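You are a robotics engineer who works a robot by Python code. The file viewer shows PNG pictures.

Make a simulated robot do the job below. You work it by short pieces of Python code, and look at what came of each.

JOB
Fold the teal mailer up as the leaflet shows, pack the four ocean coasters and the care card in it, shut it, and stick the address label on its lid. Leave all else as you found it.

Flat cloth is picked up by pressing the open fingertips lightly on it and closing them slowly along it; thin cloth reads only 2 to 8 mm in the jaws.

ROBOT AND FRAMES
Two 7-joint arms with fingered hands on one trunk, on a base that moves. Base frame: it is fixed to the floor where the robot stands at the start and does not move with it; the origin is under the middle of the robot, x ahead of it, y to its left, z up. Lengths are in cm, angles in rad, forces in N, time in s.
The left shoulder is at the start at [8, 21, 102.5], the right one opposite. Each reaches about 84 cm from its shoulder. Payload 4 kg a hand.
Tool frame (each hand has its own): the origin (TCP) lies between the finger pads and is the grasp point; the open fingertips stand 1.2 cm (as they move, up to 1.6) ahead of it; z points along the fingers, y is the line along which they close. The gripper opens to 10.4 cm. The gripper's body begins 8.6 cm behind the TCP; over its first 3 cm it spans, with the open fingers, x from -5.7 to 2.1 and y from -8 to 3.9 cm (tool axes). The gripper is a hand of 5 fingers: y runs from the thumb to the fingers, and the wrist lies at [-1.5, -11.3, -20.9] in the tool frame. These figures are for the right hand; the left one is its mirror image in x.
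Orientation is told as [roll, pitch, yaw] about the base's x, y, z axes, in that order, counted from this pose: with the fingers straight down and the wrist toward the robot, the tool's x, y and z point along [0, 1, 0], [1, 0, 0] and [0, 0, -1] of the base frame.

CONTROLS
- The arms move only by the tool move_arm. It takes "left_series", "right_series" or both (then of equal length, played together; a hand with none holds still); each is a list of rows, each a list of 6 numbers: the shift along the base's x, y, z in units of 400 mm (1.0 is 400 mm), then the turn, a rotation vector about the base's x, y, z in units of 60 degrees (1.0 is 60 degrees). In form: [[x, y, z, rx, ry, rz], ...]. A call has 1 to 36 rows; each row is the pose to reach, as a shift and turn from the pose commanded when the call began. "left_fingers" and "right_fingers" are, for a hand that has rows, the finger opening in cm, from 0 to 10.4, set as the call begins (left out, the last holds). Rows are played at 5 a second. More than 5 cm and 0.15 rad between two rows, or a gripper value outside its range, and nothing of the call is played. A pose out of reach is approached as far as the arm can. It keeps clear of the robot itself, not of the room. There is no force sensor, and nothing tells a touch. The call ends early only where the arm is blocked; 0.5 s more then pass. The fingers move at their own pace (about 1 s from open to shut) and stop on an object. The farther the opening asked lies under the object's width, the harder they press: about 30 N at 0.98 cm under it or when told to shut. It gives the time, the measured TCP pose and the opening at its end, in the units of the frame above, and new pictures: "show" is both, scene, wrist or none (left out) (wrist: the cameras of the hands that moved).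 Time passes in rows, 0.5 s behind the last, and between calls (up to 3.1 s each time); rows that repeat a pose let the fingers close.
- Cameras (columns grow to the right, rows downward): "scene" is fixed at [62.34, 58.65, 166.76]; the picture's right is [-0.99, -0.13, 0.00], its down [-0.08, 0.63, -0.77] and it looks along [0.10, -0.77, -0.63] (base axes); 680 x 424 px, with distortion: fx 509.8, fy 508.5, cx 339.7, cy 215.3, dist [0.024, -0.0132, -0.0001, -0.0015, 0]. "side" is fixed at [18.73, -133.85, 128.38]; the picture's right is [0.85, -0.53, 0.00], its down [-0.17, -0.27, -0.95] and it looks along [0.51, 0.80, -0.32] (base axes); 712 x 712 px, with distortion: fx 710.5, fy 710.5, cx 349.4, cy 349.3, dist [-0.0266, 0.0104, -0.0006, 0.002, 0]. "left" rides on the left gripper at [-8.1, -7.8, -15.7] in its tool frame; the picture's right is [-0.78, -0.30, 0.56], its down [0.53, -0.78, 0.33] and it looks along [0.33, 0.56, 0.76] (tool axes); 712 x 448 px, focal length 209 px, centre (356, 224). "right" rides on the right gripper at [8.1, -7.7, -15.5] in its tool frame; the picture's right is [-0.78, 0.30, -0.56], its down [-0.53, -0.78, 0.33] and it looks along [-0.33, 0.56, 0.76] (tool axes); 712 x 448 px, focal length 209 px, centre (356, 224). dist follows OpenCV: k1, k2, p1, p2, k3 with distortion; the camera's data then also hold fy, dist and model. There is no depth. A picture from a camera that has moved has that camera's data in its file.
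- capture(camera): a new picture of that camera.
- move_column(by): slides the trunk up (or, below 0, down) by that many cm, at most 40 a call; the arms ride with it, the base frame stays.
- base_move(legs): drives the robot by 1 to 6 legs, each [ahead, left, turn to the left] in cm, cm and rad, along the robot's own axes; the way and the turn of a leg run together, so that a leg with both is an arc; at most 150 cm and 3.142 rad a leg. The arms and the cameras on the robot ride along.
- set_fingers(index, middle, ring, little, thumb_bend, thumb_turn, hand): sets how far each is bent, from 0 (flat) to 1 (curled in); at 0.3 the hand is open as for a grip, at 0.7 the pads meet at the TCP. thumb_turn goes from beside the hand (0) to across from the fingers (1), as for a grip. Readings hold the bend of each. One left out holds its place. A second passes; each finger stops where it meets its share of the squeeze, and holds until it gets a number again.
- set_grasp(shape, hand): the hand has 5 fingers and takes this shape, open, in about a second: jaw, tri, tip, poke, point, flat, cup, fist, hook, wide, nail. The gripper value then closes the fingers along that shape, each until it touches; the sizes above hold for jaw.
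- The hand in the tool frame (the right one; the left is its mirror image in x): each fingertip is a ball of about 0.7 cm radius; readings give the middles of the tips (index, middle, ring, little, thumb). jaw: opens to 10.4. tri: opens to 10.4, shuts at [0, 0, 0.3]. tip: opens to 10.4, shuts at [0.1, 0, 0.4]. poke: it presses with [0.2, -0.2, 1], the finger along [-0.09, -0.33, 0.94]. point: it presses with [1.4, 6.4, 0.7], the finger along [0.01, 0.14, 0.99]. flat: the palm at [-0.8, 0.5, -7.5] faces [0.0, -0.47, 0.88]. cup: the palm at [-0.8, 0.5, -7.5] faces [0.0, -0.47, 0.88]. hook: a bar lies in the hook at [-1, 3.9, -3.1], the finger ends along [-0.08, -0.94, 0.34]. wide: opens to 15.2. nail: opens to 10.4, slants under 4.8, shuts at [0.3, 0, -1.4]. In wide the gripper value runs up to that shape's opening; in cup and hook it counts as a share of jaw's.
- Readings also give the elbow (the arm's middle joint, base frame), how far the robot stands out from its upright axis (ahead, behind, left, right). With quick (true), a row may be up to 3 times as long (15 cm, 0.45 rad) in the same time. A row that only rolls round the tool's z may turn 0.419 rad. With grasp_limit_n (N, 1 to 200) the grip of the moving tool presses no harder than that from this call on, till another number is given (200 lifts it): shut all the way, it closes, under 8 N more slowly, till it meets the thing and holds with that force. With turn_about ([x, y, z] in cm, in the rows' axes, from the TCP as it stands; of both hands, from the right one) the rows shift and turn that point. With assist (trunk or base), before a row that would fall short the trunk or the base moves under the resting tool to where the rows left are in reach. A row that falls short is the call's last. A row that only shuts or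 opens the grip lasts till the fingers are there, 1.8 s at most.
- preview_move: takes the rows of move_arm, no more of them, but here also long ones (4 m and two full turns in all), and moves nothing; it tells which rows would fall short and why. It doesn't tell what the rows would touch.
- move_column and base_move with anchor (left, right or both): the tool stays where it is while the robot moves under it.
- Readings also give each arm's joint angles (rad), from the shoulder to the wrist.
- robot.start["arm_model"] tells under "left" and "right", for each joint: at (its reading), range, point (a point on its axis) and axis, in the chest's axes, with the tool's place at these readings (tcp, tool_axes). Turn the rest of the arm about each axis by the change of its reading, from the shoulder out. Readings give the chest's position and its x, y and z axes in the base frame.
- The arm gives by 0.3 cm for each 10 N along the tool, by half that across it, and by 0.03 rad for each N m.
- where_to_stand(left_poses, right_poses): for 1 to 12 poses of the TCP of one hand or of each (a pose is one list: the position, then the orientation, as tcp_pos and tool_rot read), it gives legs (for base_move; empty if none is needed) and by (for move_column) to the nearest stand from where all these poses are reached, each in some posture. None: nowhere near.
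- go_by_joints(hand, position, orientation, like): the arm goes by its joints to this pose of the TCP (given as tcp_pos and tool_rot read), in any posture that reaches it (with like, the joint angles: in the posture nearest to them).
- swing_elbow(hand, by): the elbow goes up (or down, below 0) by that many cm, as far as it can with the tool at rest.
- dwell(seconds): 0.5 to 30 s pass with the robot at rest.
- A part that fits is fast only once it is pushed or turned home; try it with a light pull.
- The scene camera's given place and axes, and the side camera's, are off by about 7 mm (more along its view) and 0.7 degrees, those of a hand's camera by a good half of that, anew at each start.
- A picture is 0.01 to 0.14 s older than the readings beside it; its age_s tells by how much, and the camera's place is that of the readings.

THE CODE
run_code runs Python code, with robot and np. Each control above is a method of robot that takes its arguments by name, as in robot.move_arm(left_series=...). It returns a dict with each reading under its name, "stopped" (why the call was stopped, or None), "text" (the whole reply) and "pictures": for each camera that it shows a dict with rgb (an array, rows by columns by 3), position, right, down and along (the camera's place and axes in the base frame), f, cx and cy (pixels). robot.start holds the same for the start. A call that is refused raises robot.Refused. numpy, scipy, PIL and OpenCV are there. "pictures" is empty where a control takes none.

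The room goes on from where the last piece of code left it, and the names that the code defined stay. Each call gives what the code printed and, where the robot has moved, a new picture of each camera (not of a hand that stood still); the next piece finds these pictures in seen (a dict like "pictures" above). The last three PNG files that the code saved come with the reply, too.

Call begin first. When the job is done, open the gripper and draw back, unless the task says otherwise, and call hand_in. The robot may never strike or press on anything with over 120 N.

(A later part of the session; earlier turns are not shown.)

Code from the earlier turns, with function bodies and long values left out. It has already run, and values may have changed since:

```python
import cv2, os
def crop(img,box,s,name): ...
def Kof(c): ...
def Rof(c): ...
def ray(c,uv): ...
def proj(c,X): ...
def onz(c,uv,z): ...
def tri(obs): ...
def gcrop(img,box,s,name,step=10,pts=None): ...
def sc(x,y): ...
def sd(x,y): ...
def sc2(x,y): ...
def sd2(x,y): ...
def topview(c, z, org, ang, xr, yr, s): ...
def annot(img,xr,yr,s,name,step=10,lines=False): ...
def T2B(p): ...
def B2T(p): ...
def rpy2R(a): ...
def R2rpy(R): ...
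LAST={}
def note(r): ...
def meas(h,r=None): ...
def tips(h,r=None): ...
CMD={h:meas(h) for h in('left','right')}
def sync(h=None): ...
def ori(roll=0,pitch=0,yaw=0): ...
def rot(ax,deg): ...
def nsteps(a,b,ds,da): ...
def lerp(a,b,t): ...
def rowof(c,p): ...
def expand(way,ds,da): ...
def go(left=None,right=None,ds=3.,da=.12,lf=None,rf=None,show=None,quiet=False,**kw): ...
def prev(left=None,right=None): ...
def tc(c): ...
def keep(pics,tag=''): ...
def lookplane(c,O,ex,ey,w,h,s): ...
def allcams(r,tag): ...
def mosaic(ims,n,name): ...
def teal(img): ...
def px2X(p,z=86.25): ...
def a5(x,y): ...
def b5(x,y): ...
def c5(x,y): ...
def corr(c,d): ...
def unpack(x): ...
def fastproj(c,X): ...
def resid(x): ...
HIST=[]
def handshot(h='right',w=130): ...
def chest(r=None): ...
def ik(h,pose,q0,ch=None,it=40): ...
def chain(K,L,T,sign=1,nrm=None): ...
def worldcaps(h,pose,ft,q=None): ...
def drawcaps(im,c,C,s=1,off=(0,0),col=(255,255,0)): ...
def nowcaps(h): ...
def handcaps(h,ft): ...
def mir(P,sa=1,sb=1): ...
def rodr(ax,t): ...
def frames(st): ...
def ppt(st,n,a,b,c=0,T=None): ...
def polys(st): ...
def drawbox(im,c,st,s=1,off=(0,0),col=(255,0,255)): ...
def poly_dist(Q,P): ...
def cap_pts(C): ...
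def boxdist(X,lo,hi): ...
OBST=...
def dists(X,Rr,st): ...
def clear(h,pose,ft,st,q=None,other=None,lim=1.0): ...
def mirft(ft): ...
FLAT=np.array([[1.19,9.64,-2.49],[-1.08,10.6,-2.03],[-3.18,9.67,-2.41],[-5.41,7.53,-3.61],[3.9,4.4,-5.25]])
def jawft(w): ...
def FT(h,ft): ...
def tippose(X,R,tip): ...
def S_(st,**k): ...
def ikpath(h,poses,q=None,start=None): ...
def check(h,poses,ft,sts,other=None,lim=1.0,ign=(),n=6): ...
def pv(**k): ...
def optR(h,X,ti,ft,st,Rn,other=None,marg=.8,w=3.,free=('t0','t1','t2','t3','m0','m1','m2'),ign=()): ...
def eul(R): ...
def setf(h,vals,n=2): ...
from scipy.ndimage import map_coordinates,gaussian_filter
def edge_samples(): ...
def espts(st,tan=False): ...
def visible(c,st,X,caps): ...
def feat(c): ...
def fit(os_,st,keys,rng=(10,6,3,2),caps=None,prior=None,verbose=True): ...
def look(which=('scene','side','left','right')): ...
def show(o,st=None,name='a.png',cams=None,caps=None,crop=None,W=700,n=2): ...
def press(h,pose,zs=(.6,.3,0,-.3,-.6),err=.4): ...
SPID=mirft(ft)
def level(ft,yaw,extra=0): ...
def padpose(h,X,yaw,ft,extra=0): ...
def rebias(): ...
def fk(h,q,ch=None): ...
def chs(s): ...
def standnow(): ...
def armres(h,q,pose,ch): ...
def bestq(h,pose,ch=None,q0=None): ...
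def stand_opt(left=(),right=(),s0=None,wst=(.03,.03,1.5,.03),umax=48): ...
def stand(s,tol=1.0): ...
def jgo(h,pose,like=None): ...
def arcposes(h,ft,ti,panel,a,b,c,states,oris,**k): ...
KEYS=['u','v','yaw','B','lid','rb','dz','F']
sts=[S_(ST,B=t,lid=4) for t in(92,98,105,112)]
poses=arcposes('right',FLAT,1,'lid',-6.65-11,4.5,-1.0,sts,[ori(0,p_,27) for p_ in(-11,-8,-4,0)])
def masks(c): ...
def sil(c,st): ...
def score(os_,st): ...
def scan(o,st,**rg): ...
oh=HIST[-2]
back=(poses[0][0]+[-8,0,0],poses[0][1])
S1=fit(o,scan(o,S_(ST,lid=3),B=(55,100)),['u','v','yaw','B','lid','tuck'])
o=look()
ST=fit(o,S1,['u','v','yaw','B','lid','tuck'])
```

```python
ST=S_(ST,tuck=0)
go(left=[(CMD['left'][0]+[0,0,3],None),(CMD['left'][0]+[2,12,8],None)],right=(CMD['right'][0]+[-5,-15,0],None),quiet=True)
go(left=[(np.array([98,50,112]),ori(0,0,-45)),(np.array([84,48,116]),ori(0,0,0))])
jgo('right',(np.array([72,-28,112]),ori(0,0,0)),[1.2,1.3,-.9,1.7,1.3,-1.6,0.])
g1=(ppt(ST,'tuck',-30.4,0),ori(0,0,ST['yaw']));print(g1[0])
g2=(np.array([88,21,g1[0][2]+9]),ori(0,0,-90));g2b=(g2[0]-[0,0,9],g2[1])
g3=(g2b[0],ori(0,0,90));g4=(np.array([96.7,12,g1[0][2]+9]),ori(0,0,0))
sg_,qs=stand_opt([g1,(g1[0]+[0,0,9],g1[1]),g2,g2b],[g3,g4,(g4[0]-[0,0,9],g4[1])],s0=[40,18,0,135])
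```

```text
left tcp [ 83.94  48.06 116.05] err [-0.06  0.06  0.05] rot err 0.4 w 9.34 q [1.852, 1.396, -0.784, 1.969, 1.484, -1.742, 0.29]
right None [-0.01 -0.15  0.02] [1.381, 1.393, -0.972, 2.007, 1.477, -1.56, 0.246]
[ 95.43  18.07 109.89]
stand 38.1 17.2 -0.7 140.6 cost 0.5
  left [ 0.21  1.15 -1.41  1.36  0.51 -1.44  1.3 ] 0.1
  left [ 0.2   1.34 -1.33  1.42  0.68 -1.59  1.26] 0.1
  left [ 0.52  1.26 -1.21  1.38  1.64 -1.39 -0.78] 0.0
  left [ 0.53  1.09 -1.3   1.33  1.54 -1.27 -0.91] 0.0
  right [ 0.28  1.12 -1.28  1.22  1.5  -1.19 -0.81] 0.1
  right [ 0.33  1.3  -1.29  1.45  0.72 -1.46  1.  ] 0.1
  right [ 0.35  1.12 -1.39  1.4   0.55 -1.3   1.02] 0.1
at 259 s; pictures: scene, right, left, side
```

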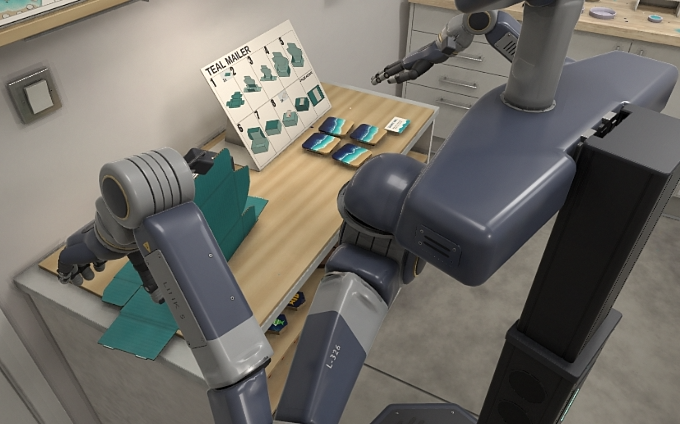

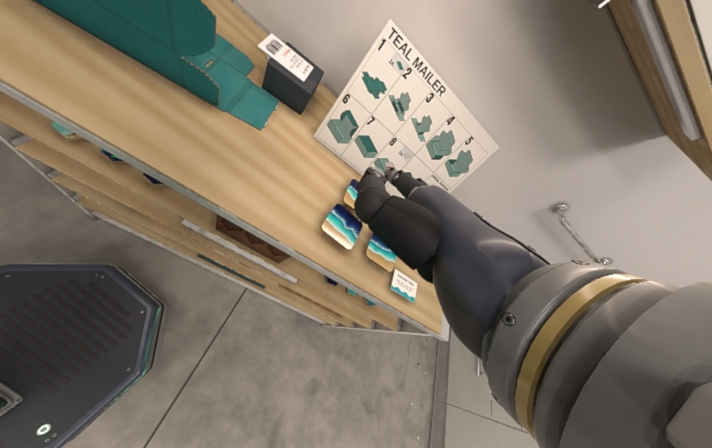

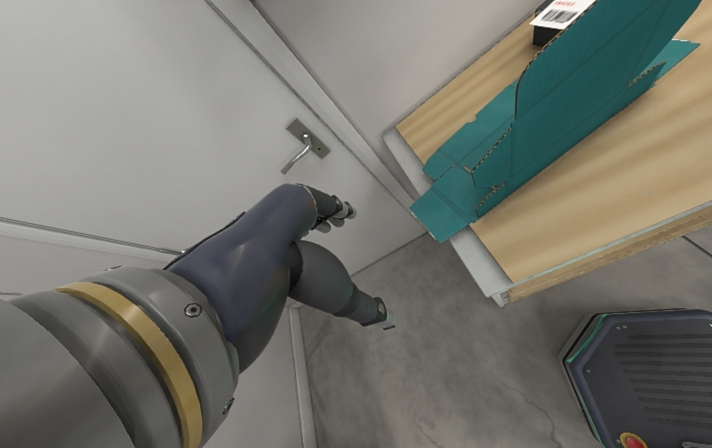

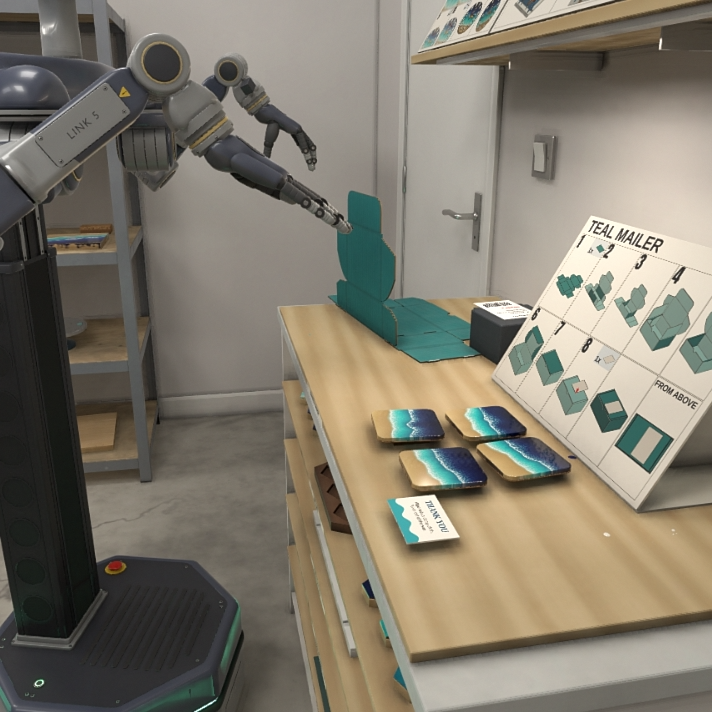

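```python
stand([38,17,0,138])
note(robot.set_grasp(shape='jaw',hand='left'));note(robot.set_grasp(shape='jaw',hand='right'))
go(right=(np.array([88,-14,116]),ori(0,0,20)),left=(g1[0]+[-2,10,12],g1[1]),lf=5,rf=5)
o=look();ST=fit(o,ST,['u','v','yaw','B','lid','tuck'],rng=(6,3,2))
g1=(ppt(ST,'tuck',-30.4,0),ori(0,0,ST['yaw']))
go(left=[(g1[0]+[0,0,7],g1[1]),g1],ds=2)
o=look();show(o,ST,crop={'side':(240,100,480,360)})
```

```text
stand now [38.11 17.2 ] -0.1 138.3
left tcp [ 93.54  28.2  121.8 ] err [ 0.11  0.14 -0.09] rot err 0.2 w 4.94 q [0.546, 1.55, -1.377, 1.663, 0.955, -1.546, 1.216]
right tcp [ 88.05 -13.84 116.07] err [0.05 0.16 0.07] rot err 0.2 w 4.95 q [1.269, 1.157, -1.244, 1.766, 1.196, -1.293, 0.007]
u=102.7(0.0) v=19.2(0.0) yaw=9.0(0.1) B=80.3(0.2) lid=13.1(0.4) tuck=-4.0(0.7) | med 0.36 n 906
left tcp [ 95.77  18.21 109.57] err [ 0.04  0.15 -0.21] rot err 0.2 w 4.94 q [0.223, 1.353, -1.576, 1.386, 0.721, -1.386, 1.403]
at 274 s; pictures: scene, right, left, side, a.png
```

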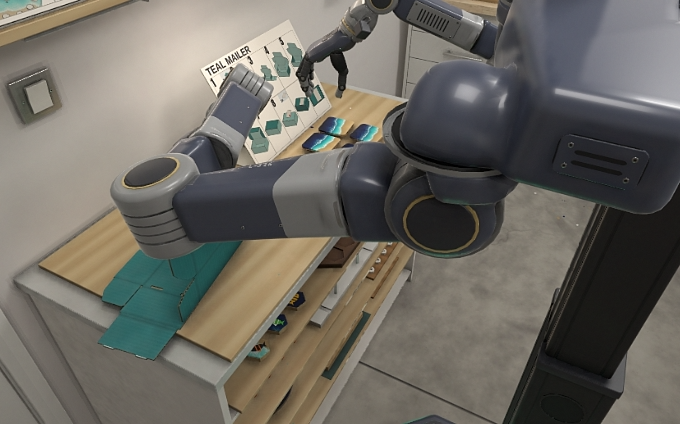

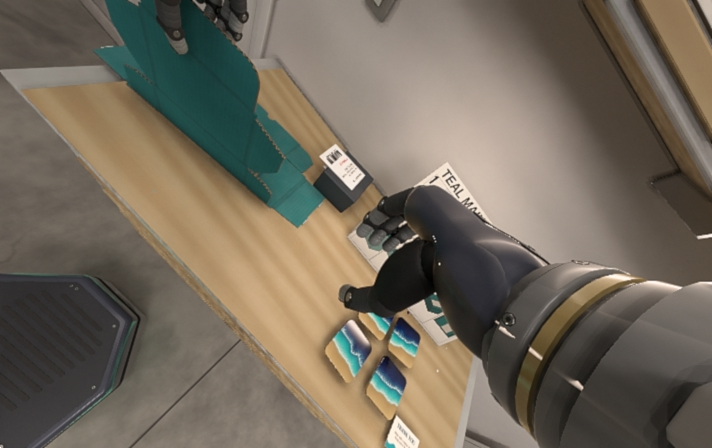

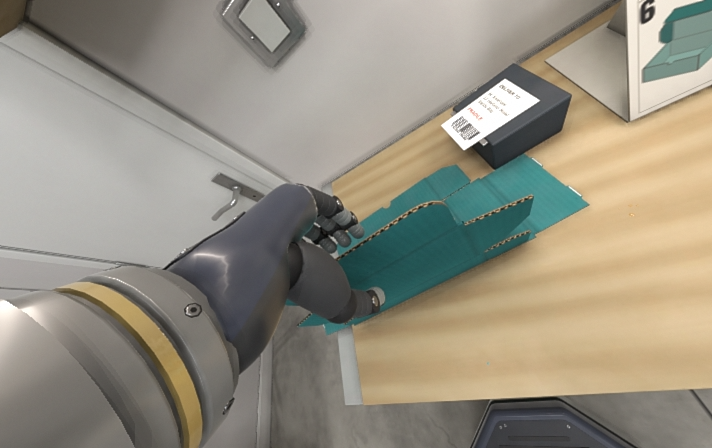

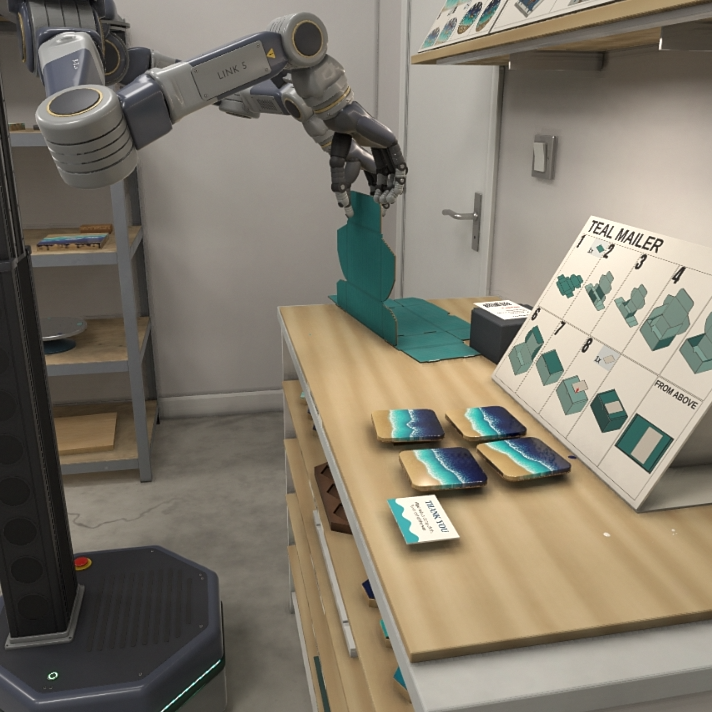

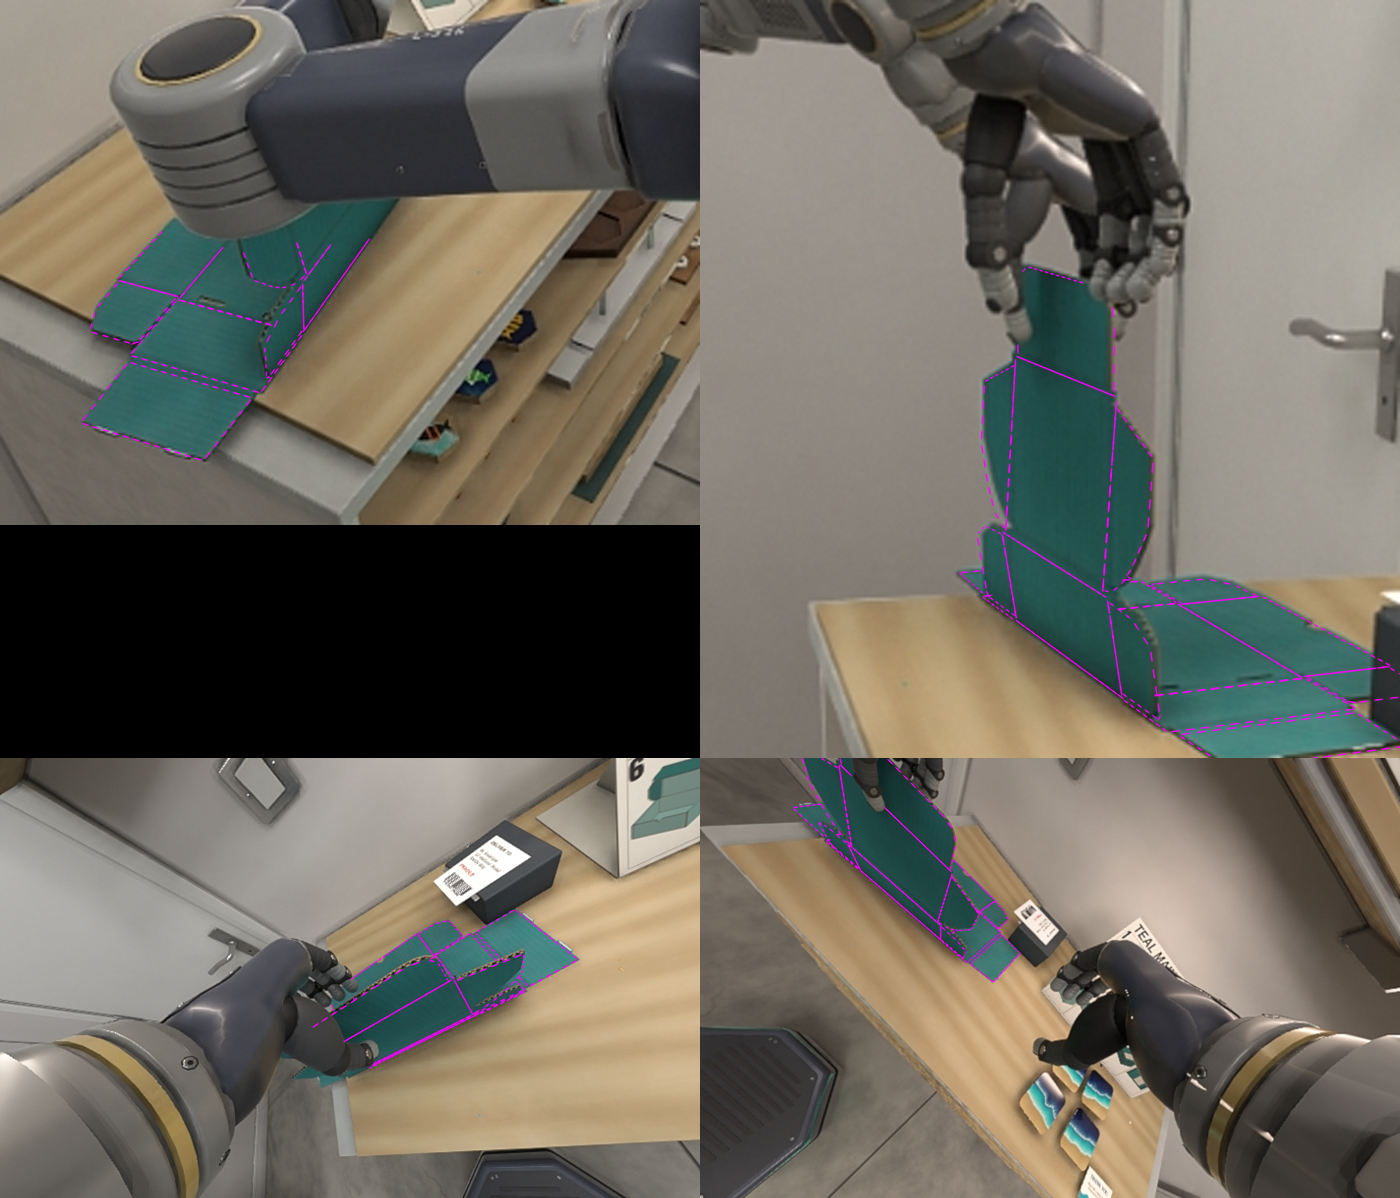

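```python
ST=S_(ST,B=87.5,lid=1,tuck=0)
go(left=[(None,None)]*2,lf=0,grasp_limit_n=20)
go(left=[(g1[0]+[-2,1,1],g1[1]),(g1[0]+[-5,3,4],g1[1]),(np.array([87,22,g1[0][2]+10]),g1[1])],ds=1.2)
o=look();show(o,None,crop={'side':(240,60,480,360)})
```

```text
left tcp [ 95.73  18.15 109.6 ] err [ 0.01  0.09 -0.18] rot err 0.3 w 0.0 q [0.222, 1.354, -1.574, 1.386, 0.723, -1.384, 1.4]
left tcp [ 87.05  21.89 119.72] err [ 0.05 -0.11 -0.06] rot err 0.3 w 0.0 q [0.394, 1.506, -1.415, 1.82, 0.894, -1.709, 1.473]
at 280 s; pictures: scene, left, side, a.png
```

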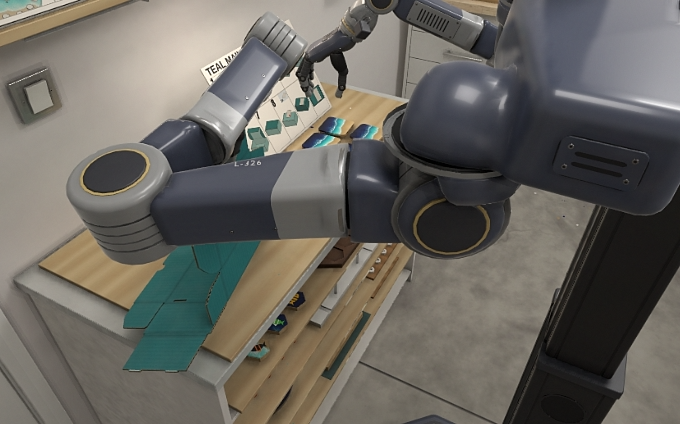

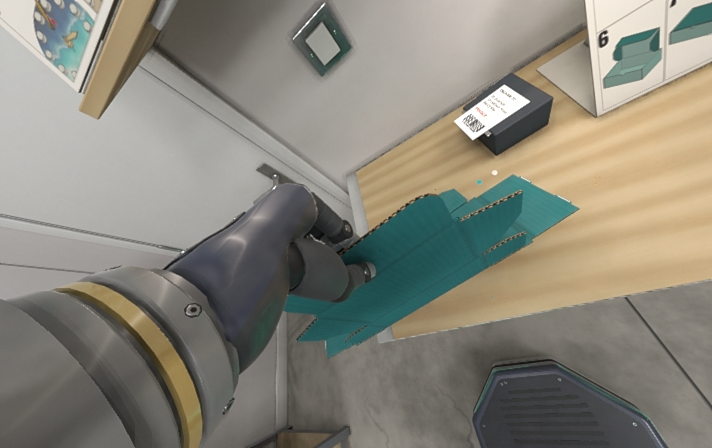

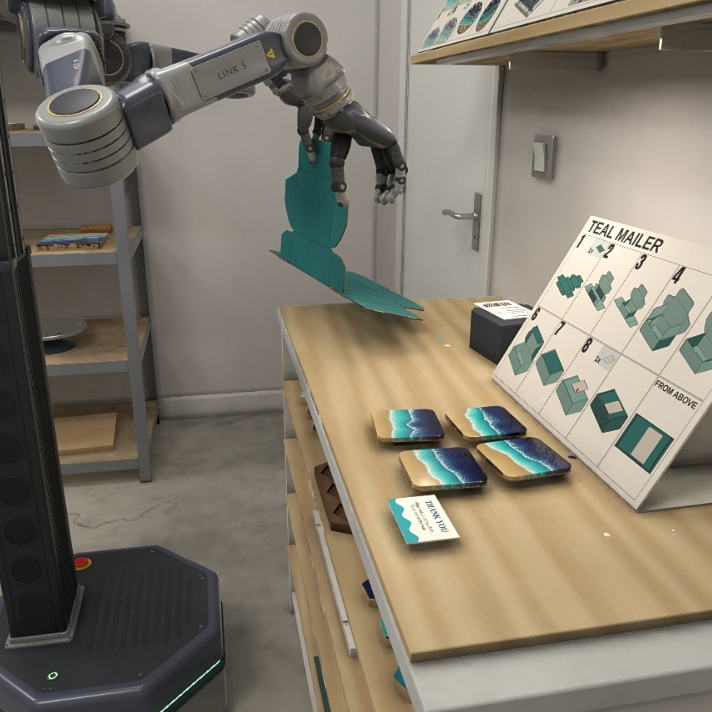

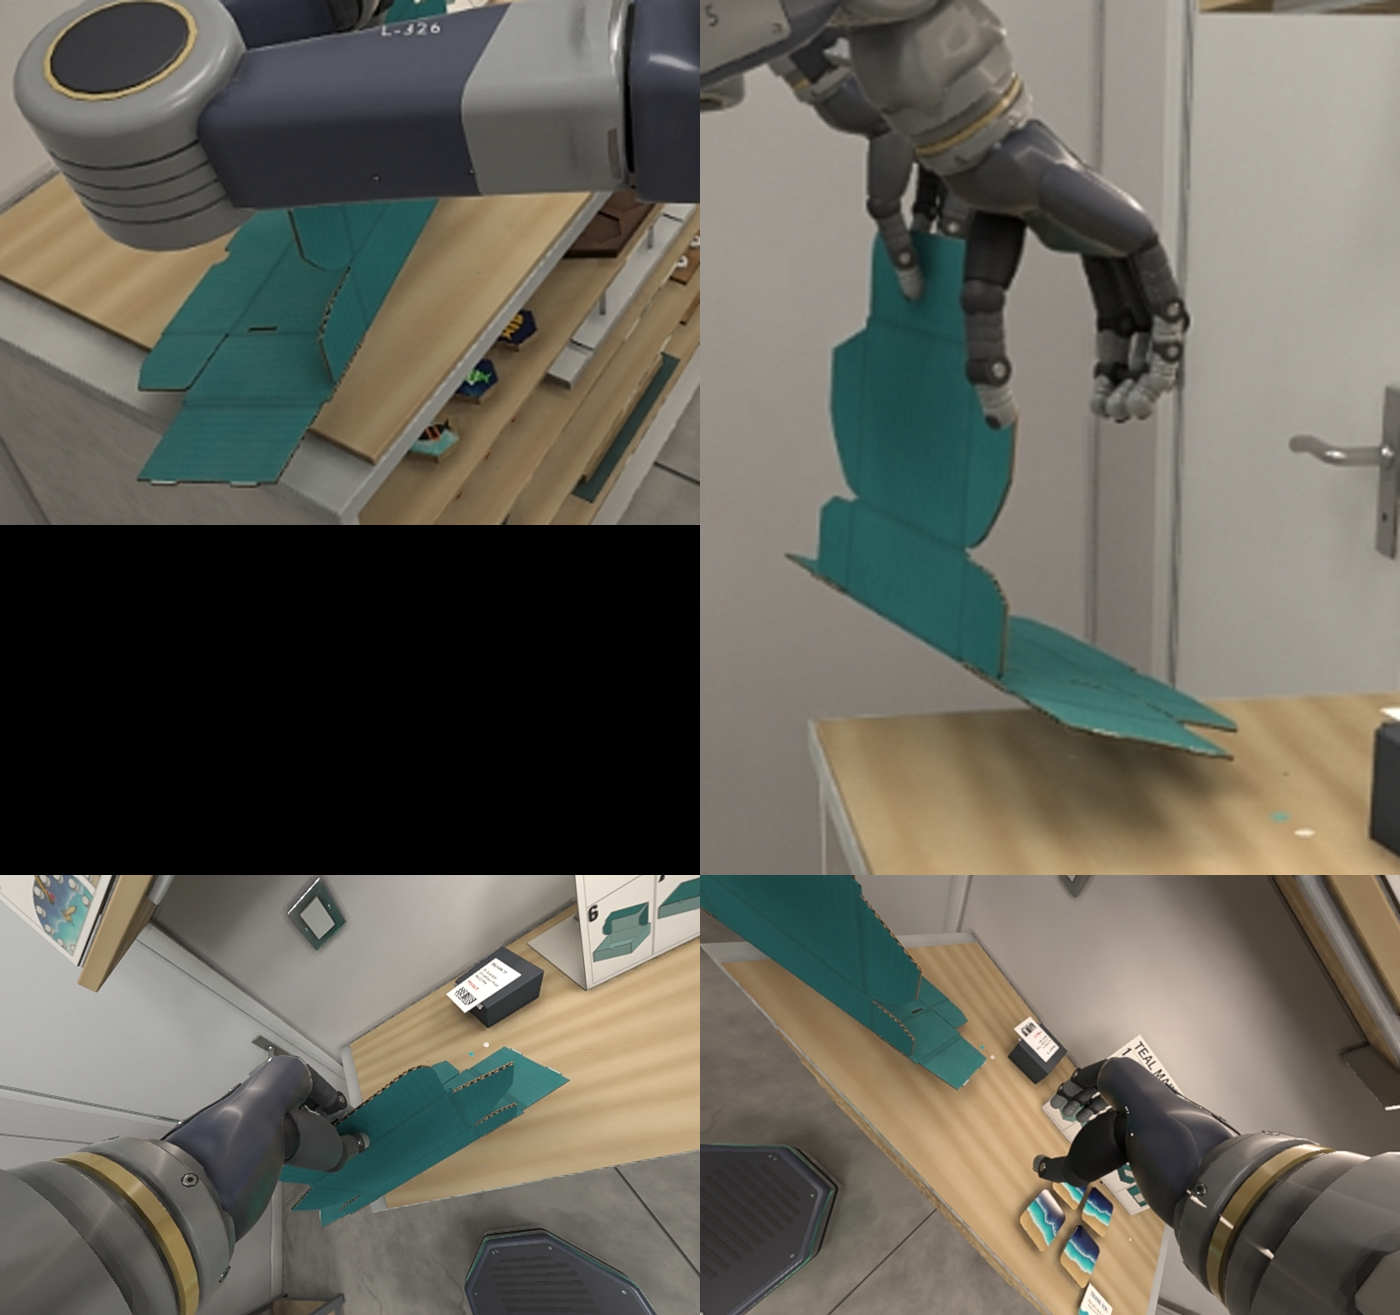

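```python
zc=CMD['left'][0][2]
way=[(np.array([87,20,zc]),ori(0,0,y)) for y in(-30,-60,-90,-120,-150,-180)]+[(np.array([94.5,13,zc]),ori(0,0,-180)),(np.array([94.5,13,zc-10]),ori(0,0,-180))]
pv(left=way)
print('shelf',tri([(o['left'],np.array([96.5,118.])),(o['side'],np.array([412,64.]))]),tri([(o['left'],np.array([80.5,110.])),(o['side'],np.array([411,54.]))]))
check('left',way,jawft(0)*[-1,1,1],None,lim=8)
```

```text
left hand would fall short: row 6, 7, 8 (row 6: joint 3, 7 at its end (1 is at the shoulder); short by 0.1 cm and 0.82 rad; no clear posture reaches the last pose from here; it does with the base 20.0 cm ahead and 0.0 to the left; it does with the tool turned by [-0.192, -0.489, 0.0] rad about the base axes; with assist the robo
shelf (array([113.05,  46.92, 138.01]), [array([1. , 0.5]), array([-0. , -0.4])]) (array([112.61,  46.4 , 139.71]), [array([-3.4, -1.6]), array([0. , 1.3])])
0 [ 87.    20.   119.78] ik 0.0 0.0 j2 0.71 
1 [ 87.    20.   119.78] ik 0.0 0.0 j2 0.75 
2 [ 87.    20.   119.78] ik 0.0 0.0 j6 0.66 
3 [ 87.    20.   119.78] ik 0.0 0.0 j6 0.36 
4 [ 87.    20.   119.78] ik 0.0 0.0 j6 0.08 fore/shelf:7.6
5 [ 87.    20.   119.78] ik 0.0 0.0 j6 0.00 fore/shelf:6.8 wrist/shelf:7.3
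6 [ 94.5   13.   119.78] ik 4.4 7.9 j3 0.00 wrist/shelf:-0.2 flange/shelf:4.7 cam/shelf:4.8 fore/shelf:4.9
7 [ 94.5   13.   109.78] ik 7.5 4.3 j3 0.00 wrist/shelf:1.0 fore/shelf:7.5
at 280 s; pictures: scene, side
```

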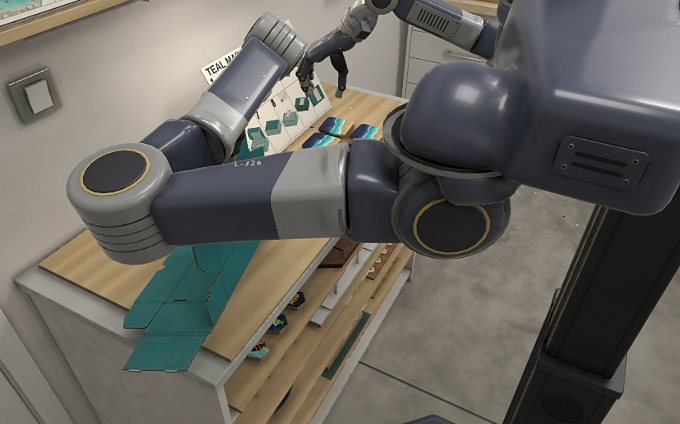

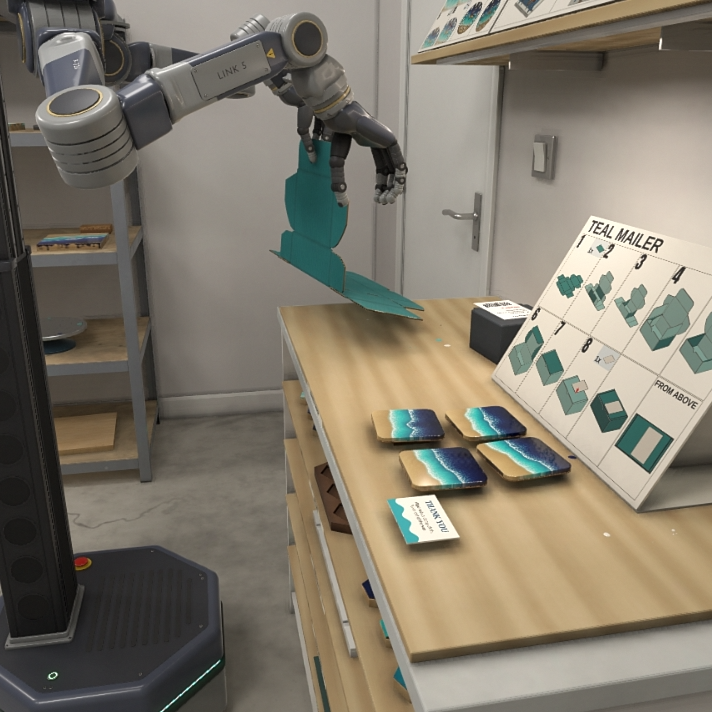

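```python
OBST['shelf']=((112,-110,135),(135,48,170))
go(left=[(np.array([87,22,zc]),ori(0,0,-45)),(np.array([88,22,zc]),ori(0,0,-95))],da=.08)
go(left=[(np.array([88,22,zc-7]),None),(np.array([88,22,zc-10.1]),None)],ds=1)
go(left=[(None,None)]*3,lf=5)
go(left=[(np.array([88,22,zc-2]),None),(np.array([88,45,zc]),ori(0,0,-30))])
o=look();ST=S_(ST,u=87.4,v=15,yaw=-95)
ST=fit(o,scan(o,ST,u=(84,91),v=(12,19),yaw=(-105,-85)),['u','v','yaw','B','lid'],prior={'B':3,'lid':2});show(o,ST,crop={'side':(200,150,500,400)})
```

```text
left tcp [ 88.08  22.03 119.77] err [ 0.08  0.03 -0.01] rot err 0.4 w 0.0 q [0.518, 1.374, -1.223, 1.333, 1.794, -1.442, -0.876]
left tcp [ 88.14  22.1  109.83] err [0.14 0.1  0.15] rot err 0.1 w 0.0 q [0.541, 1.201, -1.351, 1.309, 1.688, -1.3, -0.997]
left tcp [ 88.17  22.17 109.66] err [ 0.17  0.17 -0.02] rot err 0.0 w 4.9 q [0.541, 1.199, -1.353, 1.311, 1.684, -1.3, -0.998]
left tcp [ 88.19  45.16 119.71] err [ 0.19  0.16 -0.07] rot err 0.3 w 4.9 q [1.229, 1.337, -1.274, 1.735, 1.431, -1.246, -0.084]
scan {'u': 89.0, 'v': 16.7, 'yaw': -87.5}
u=89.2(0.0) v=17.0(0.0) yaw=-86.8(0.1) B=88.7(0.3) lid=0.9(0.5) | med 0.31 n 846
at 293 s; pictures: scene, left, side, a.png
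```

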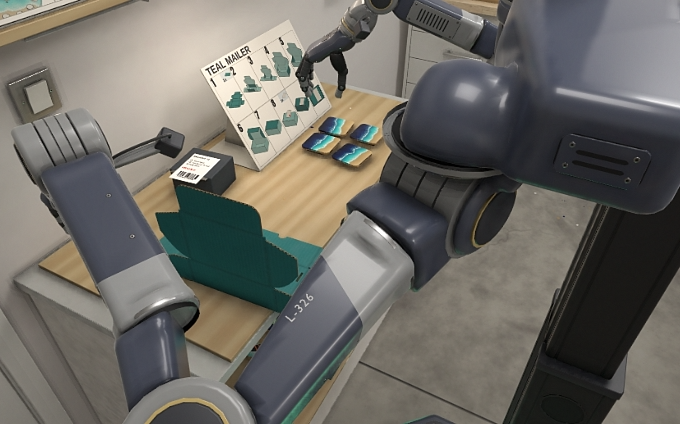

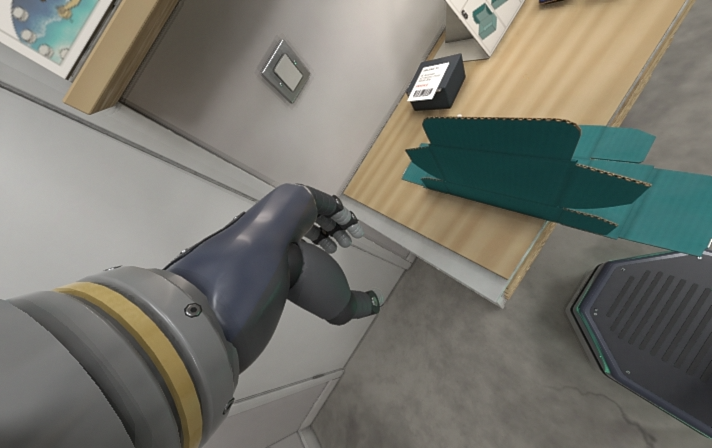

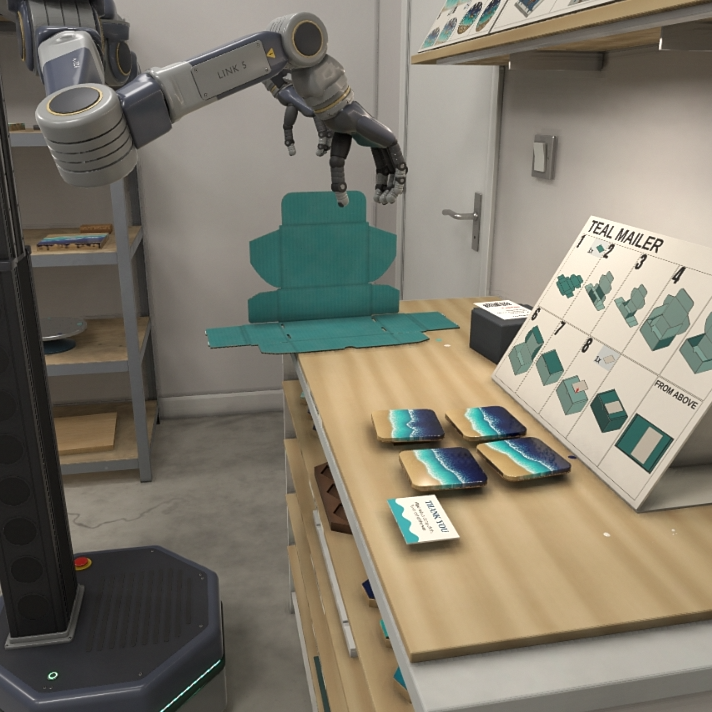

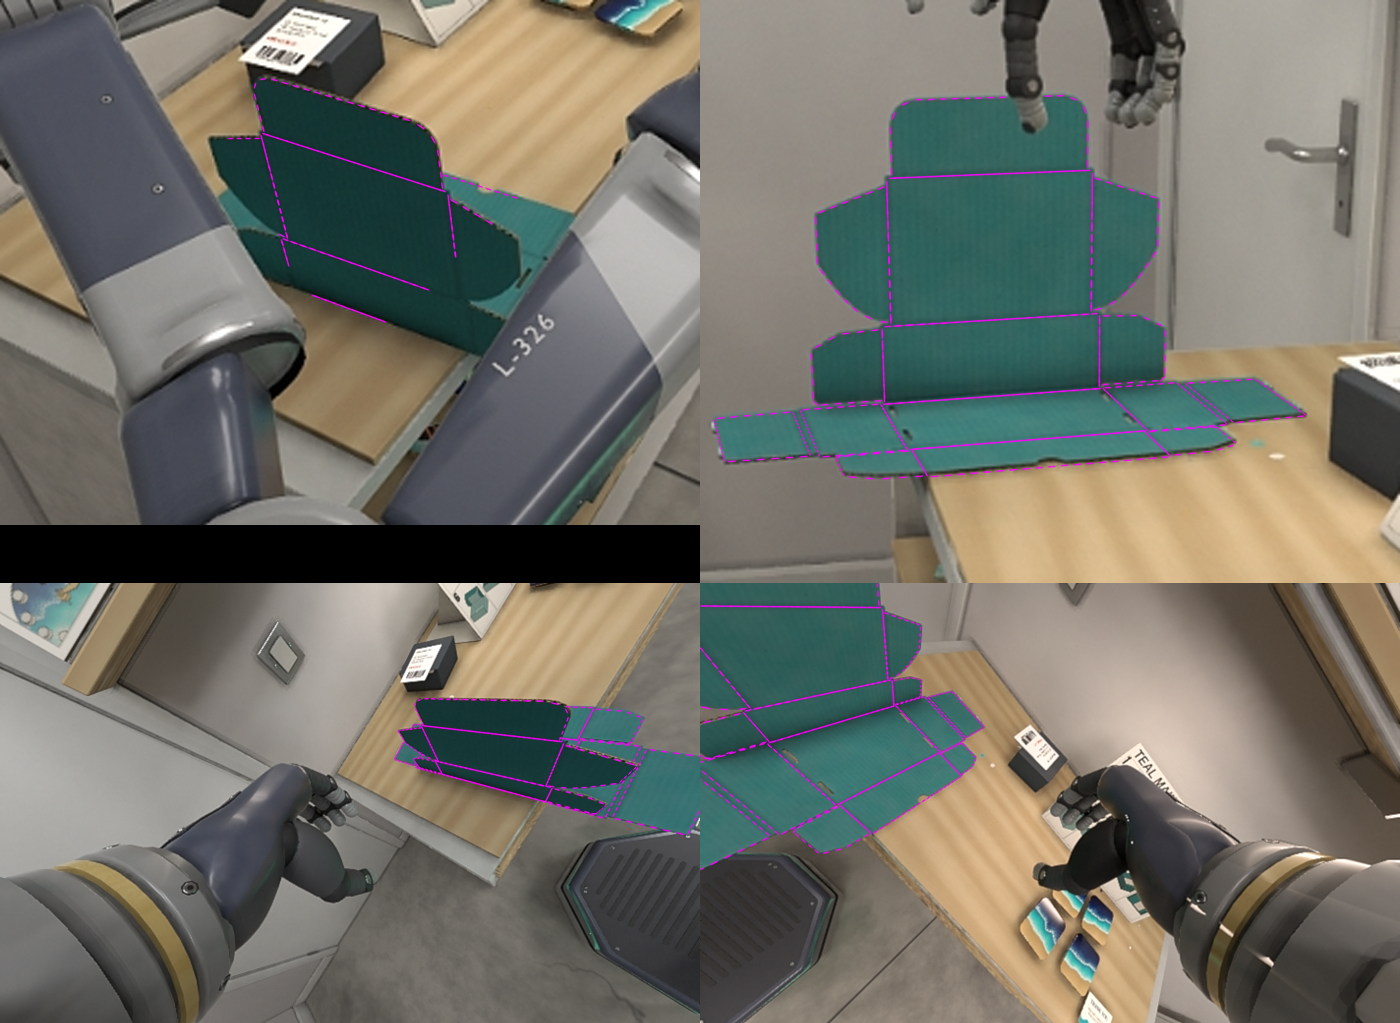

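```python
def grab_tuck(h,yawoff):
    g=(ppt(ST,'tuck',-30.4,0),ori(0,0,(ST['yaw']+yawoff+180)%360-180))
    go(**{h:[(g[0]+[0,0,8],g[1])]},**{h[0]+'f':5},quiet=True);go(**{h:g},ds=2,quiet=True)
    go(**{h:[(None,None)]*2},**{h[0]+'f':0},grasp_limit_n=20);return g
pv(right=[(ppt(ST,'tuck',-30.4,0)+[0,0,8],ori(0,0,93)),(ppt(ST,'tuck',-30.4,0),ori(0,0,93))])
g=grab_tuck('right',180);zc=g[0][2]+10
go(right=[(g[0]+[0,0,10],None)],ds=1.2)
go(right=[(np.array([88,18,zc]),ori(0,0,45)),(np.array([92,12,zc]),ori(0,0,0))],da=.08)
go(right=[(np.array([93,12,zc-7]),None),(np.array([93,12,zc-10.1]),None)],ds=1)
o=look();ST=S_(ST,u=87.4,v=12,yaw=-180)
ST=fit(o,scan(o,ST,u=(84,91),v=(8,16),yaw=(-195,-165)),['u','v','yaw','B','lid'],prior={'B':3,'lid':2});show(o,ST,crop={'side':(200,150,500,400)})
```

```text
every row is in reach
right tcp [ 88.83  24.13 109.97] err [0.01 0.24 0.07] rot err 0.3 w 0.0 q [0.194, 1.201, -1.257, 1.147, 1.56, -1.222, -0.815]
right tcp [ 88.82  23.98 120.02] err [0.   0.1  0.12] rot err 0.3 w 0.0 q [0.178, 1.379, -1.155, 1.176, 1.639, -1.37, -0.7]
right tcp [ 92.05  12.12 119.93] err [0.05 0.12 0.03] rot err 0.2 w 0.0 q [0.41, 1.422, -1.339, 1.67, 0.834, -1.564, 1.155]
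right tcp [ 93.01  12.2  110.01] err [0.01 0.2  0.21] rot err 0.2 w 0.0 q [0.429, 1.243, -1.517, 1.602, 0.642, -1.372, 1.199]
scan {'u': 86.3, 'v': 12.7, 'yaw': -185.0}
u=86.8(0.0) v=12.7(0.0) yaw=-185.2(0.0) B=91.5(0.2) lid=-0.1(0.3) | med 0.29 n 1144
at 311 s; pictures: scene, right, side, a.png
```

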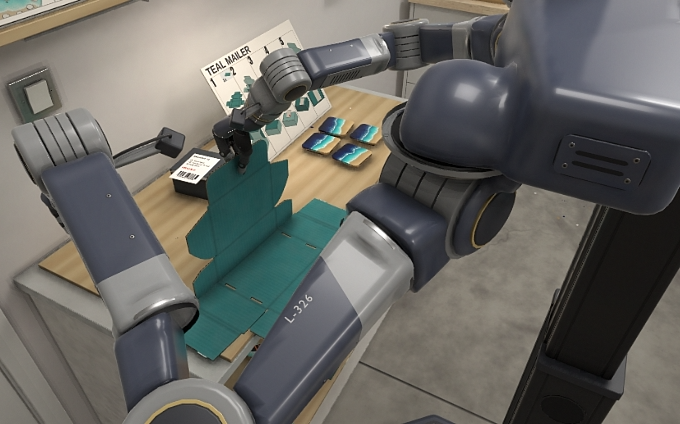

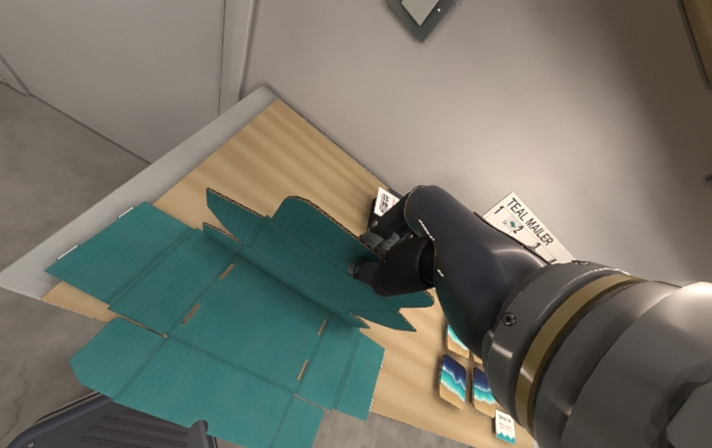

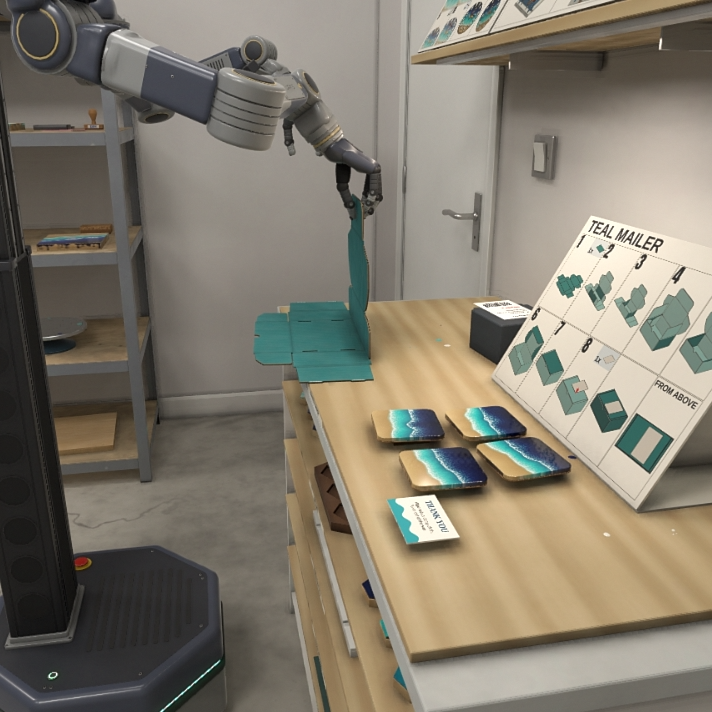

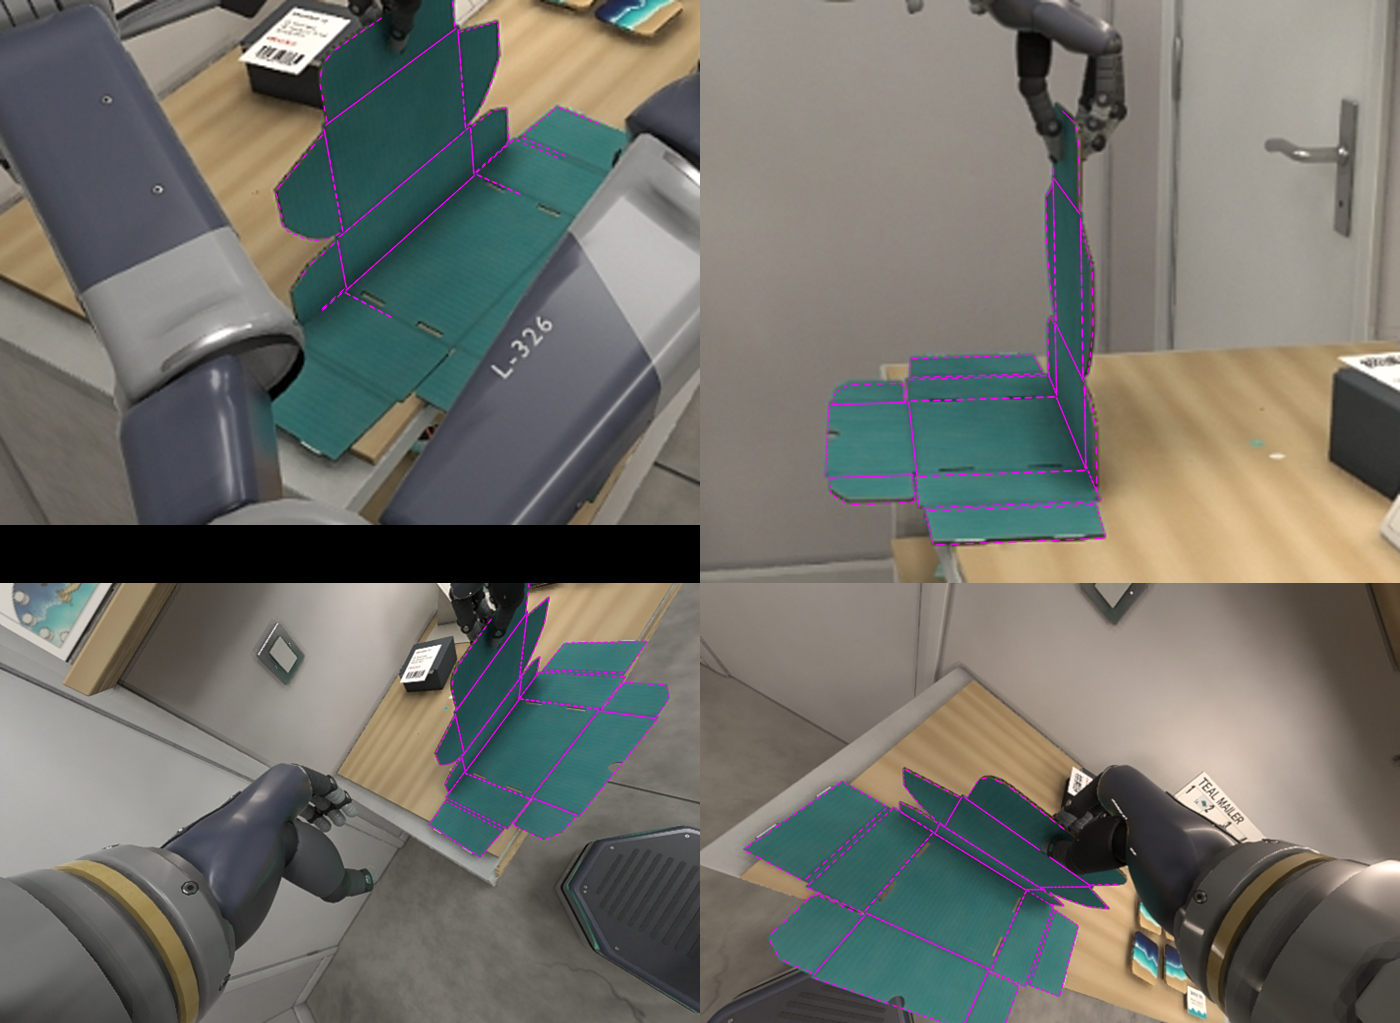

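```python
p,R=CMD['right']
go(right=[(p+[0,0,.8],R),(p+[1,0,.8],ori(0,0,5.2)),(p+[1,0,0],ori(0,0,5.2))],ds=.5,da=.03)
go(right=[(None,None)]*3,rf=5)
go(right=[(CMD['right'][0]+[0,0,7],None),(np.array([80,-16,116]),ori(0,0,20))],quiet=True)
o=look();ST=fit(o,S_(ST,yaw=-180,u=87.5,B=88.5),['u','v','yaw','B','lid'],prior={'B':3,'lid':2})
SPL=mirft(SPID);yb=ST['yaw']+180
hp=padpose('left',ppt(ST,'base',0.3,0.5),yb-90,SPL)
print(hp[0]+SPL@hp[1].T)
for t in(0,90,113): print(clear('left',hp,SPL,S_(ST,F=t),lim=2.))
plan=[(-8,(0,-50,60)),(0,(0,-50,60)),(15,(0,-45,55)),(30,(0,-40,50)),(45,(0,-33,45)),(60,(0,-27,42)),(75,(0,-20,40)),(90,(0,-12,38)),(102,(0,-5,36)),(113,(0,0,35))]
sts=[S_(ST,F=t) for t,_ in plan]
oth=worldcaps('left',hp,SPL)
poses=arcposes('right',FLAT,1,'F',6.65+5.6,2.2,-1.0,sts,[ori(e[0],e[1],e[2]+yb) for _,e in plan],other=oth)
print([eul(p[1]) for p in poses])
sg_,qs=stand_opt([hp],[poses[0],poses[3],poses[6],poses[9]],s0=[36,10,-.2,122])
```

```text
right tcp [ 94.18  12.08 110.06] err [0.18 0.08 0.26] rot err 0.4 w 0.0 q [0.45, 1.257, -1.52, 1.573, 0.688, -1.283, 1.086]
right tcp [ 94.14  12.11 109.84] err [0.14 0.11 0.04] rot err 0.3 w 4.9 q [0.45, 1.253, -1.522, 1.573, 0.686, -1.283, 1.087]
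u=87.0(0.0) v=12.1(0.0) yaw=-181.0(0.1) B=89.6(0.3) lid=-0.4(0.4) | med 0.26 n 1195
[[83.86  3.03 87.33]
 [86.06  1.82 87.12]
 [88.25  3.01 87.09]
 [90.39  4.45 89.18]
 [85.13 20.23 87.01]]
[(-0.04, 't4', 'base'), (0.09, 't2', 'base'), (0.12, 't1', 'Sp'), (0.12, 't1', 'base'), (0.26, 't4', 'table'), (0.33, 't0', 'base'), (0.39, 't2', 'table'), (0.42, 't1', 'table'), (0.63, 't0', 'table'), (0.69, 't2', 'Sp'), (0.81, 't0', 'Sp'), (1.03, 'm1', 'base'), (1.06, 't4', 'ledge'), (1.11, 'm2', 'base'), (1.19, 't2', 'ledge'), (1.22, 't1', 'ledge'), (1.28, 'm0', 'base'), (1.32, 'm1', 'Sp'), (1.33, 'm1', 'table'), (1.41, 'm2', 'table'), (1.43, 't0', 'ledge'), (1.48, 't4', 'Sm'), (1.58, 'm0', 'table')]
[(-0.04, 't4', 'base'), (0.09, 't2', 'base'), (0.12, 't1', 'Sp'), (0.12, 't1', 'base'), (0.26, 't4', 'table'), (0.33, 't0', 'base'), (0.39, 't2', 'table'), (0.42, 't1', 'table'), (0.63, 't0', 'table'), (0.69, 't2', 'Sp'), (0.81, 't0', 'Sp'), (1.03, 'm1', 'base'), (1.06, 't4', 'ledge'), (1.11, 'm2', 'base'), (1.19, 't2', 'ledge'), (1.22, 't1', 'ledge'), (1.28, 'm0', 'base'), (1.32, 'm1', 'Sp'), (1.33, 'm1', 'table'), (1.41, 'm2', 'table'), (1.43, 't0', 'ledge'), (1.48, 't4', 'Sm'), (1.58, 'm0', 'table')]
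[(-0.04, 't4', 'base'), (0.09, 'palm', 'F'), (0.09, 't2', 'base'), (0.1, 'p0', 'F'), (0.12, 't1', 'Sp'), (0.12, 't1', 'base'), (0.26, 't4', 'table'), (0.31, 'p4', 'F'), (0.33, 't0', 'base'), (0.39, 't2', 'table'), (0.42, 't1', 'table'), (0.63, 't0', 'table'), (0.69, 't2', 'Sp'), (0.72, 'm4', 'F'), (0.81, 't0', 'Sp'), (1.02, 'm0', 'F'), (1.03, 'm1', 'base'), (1.06, 't4', 'ledge'), (1.11, 'm2', 'base'), (1.19, 't2', 'ledge'), (1.22, 't1', 'ledge'), (1.28, 'm0', 'base'), (1.32, 'm1', 'Sp'), (1.33, 'm1', 'table'), (1.41, 'm2', 'table'), (1.43, 't0', 'ledge'), (1.48, 't4', 'Sm'), (1.58, 'm0', 'table'), (1.71, 't0', 'F')]
[array([ -0., -50.,  59.]), array([ -0., -50.,  59.]), array([ -0., -45.,  54.]), array([  6., -42.,  42.]), array([  8., -35.,  33.]), array([  7., -29.,  27.]), array([  3., -21.,  25.]), array([ -1., -13.,  25.]), array([-2., -5., 27.]), array([-11., -21.,   9.])]
stand 32.0 8.3 -16.0 123.1 cost 2.1
  left [ 0.89  0.96 -1.38  1.34  1.42 -1.26 -1.01] 0.0
  right [ 0.83  0.21 -1.44  0.98  2.2  -0.93 -2.23] 0.3
  right [-0.34 -0.19 -0.06  1.47  1.59 -0.69 -1.69] 0.7
  right [-0.27 -0.16 -0.45  1.88  0.02 -0.73 -0.04] 0.7
  right [-0.03  0.74 -1.72  1.64 -0.3  -1.5   1.37] 0.3
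at 318 s; pictures: scene, right, side
```

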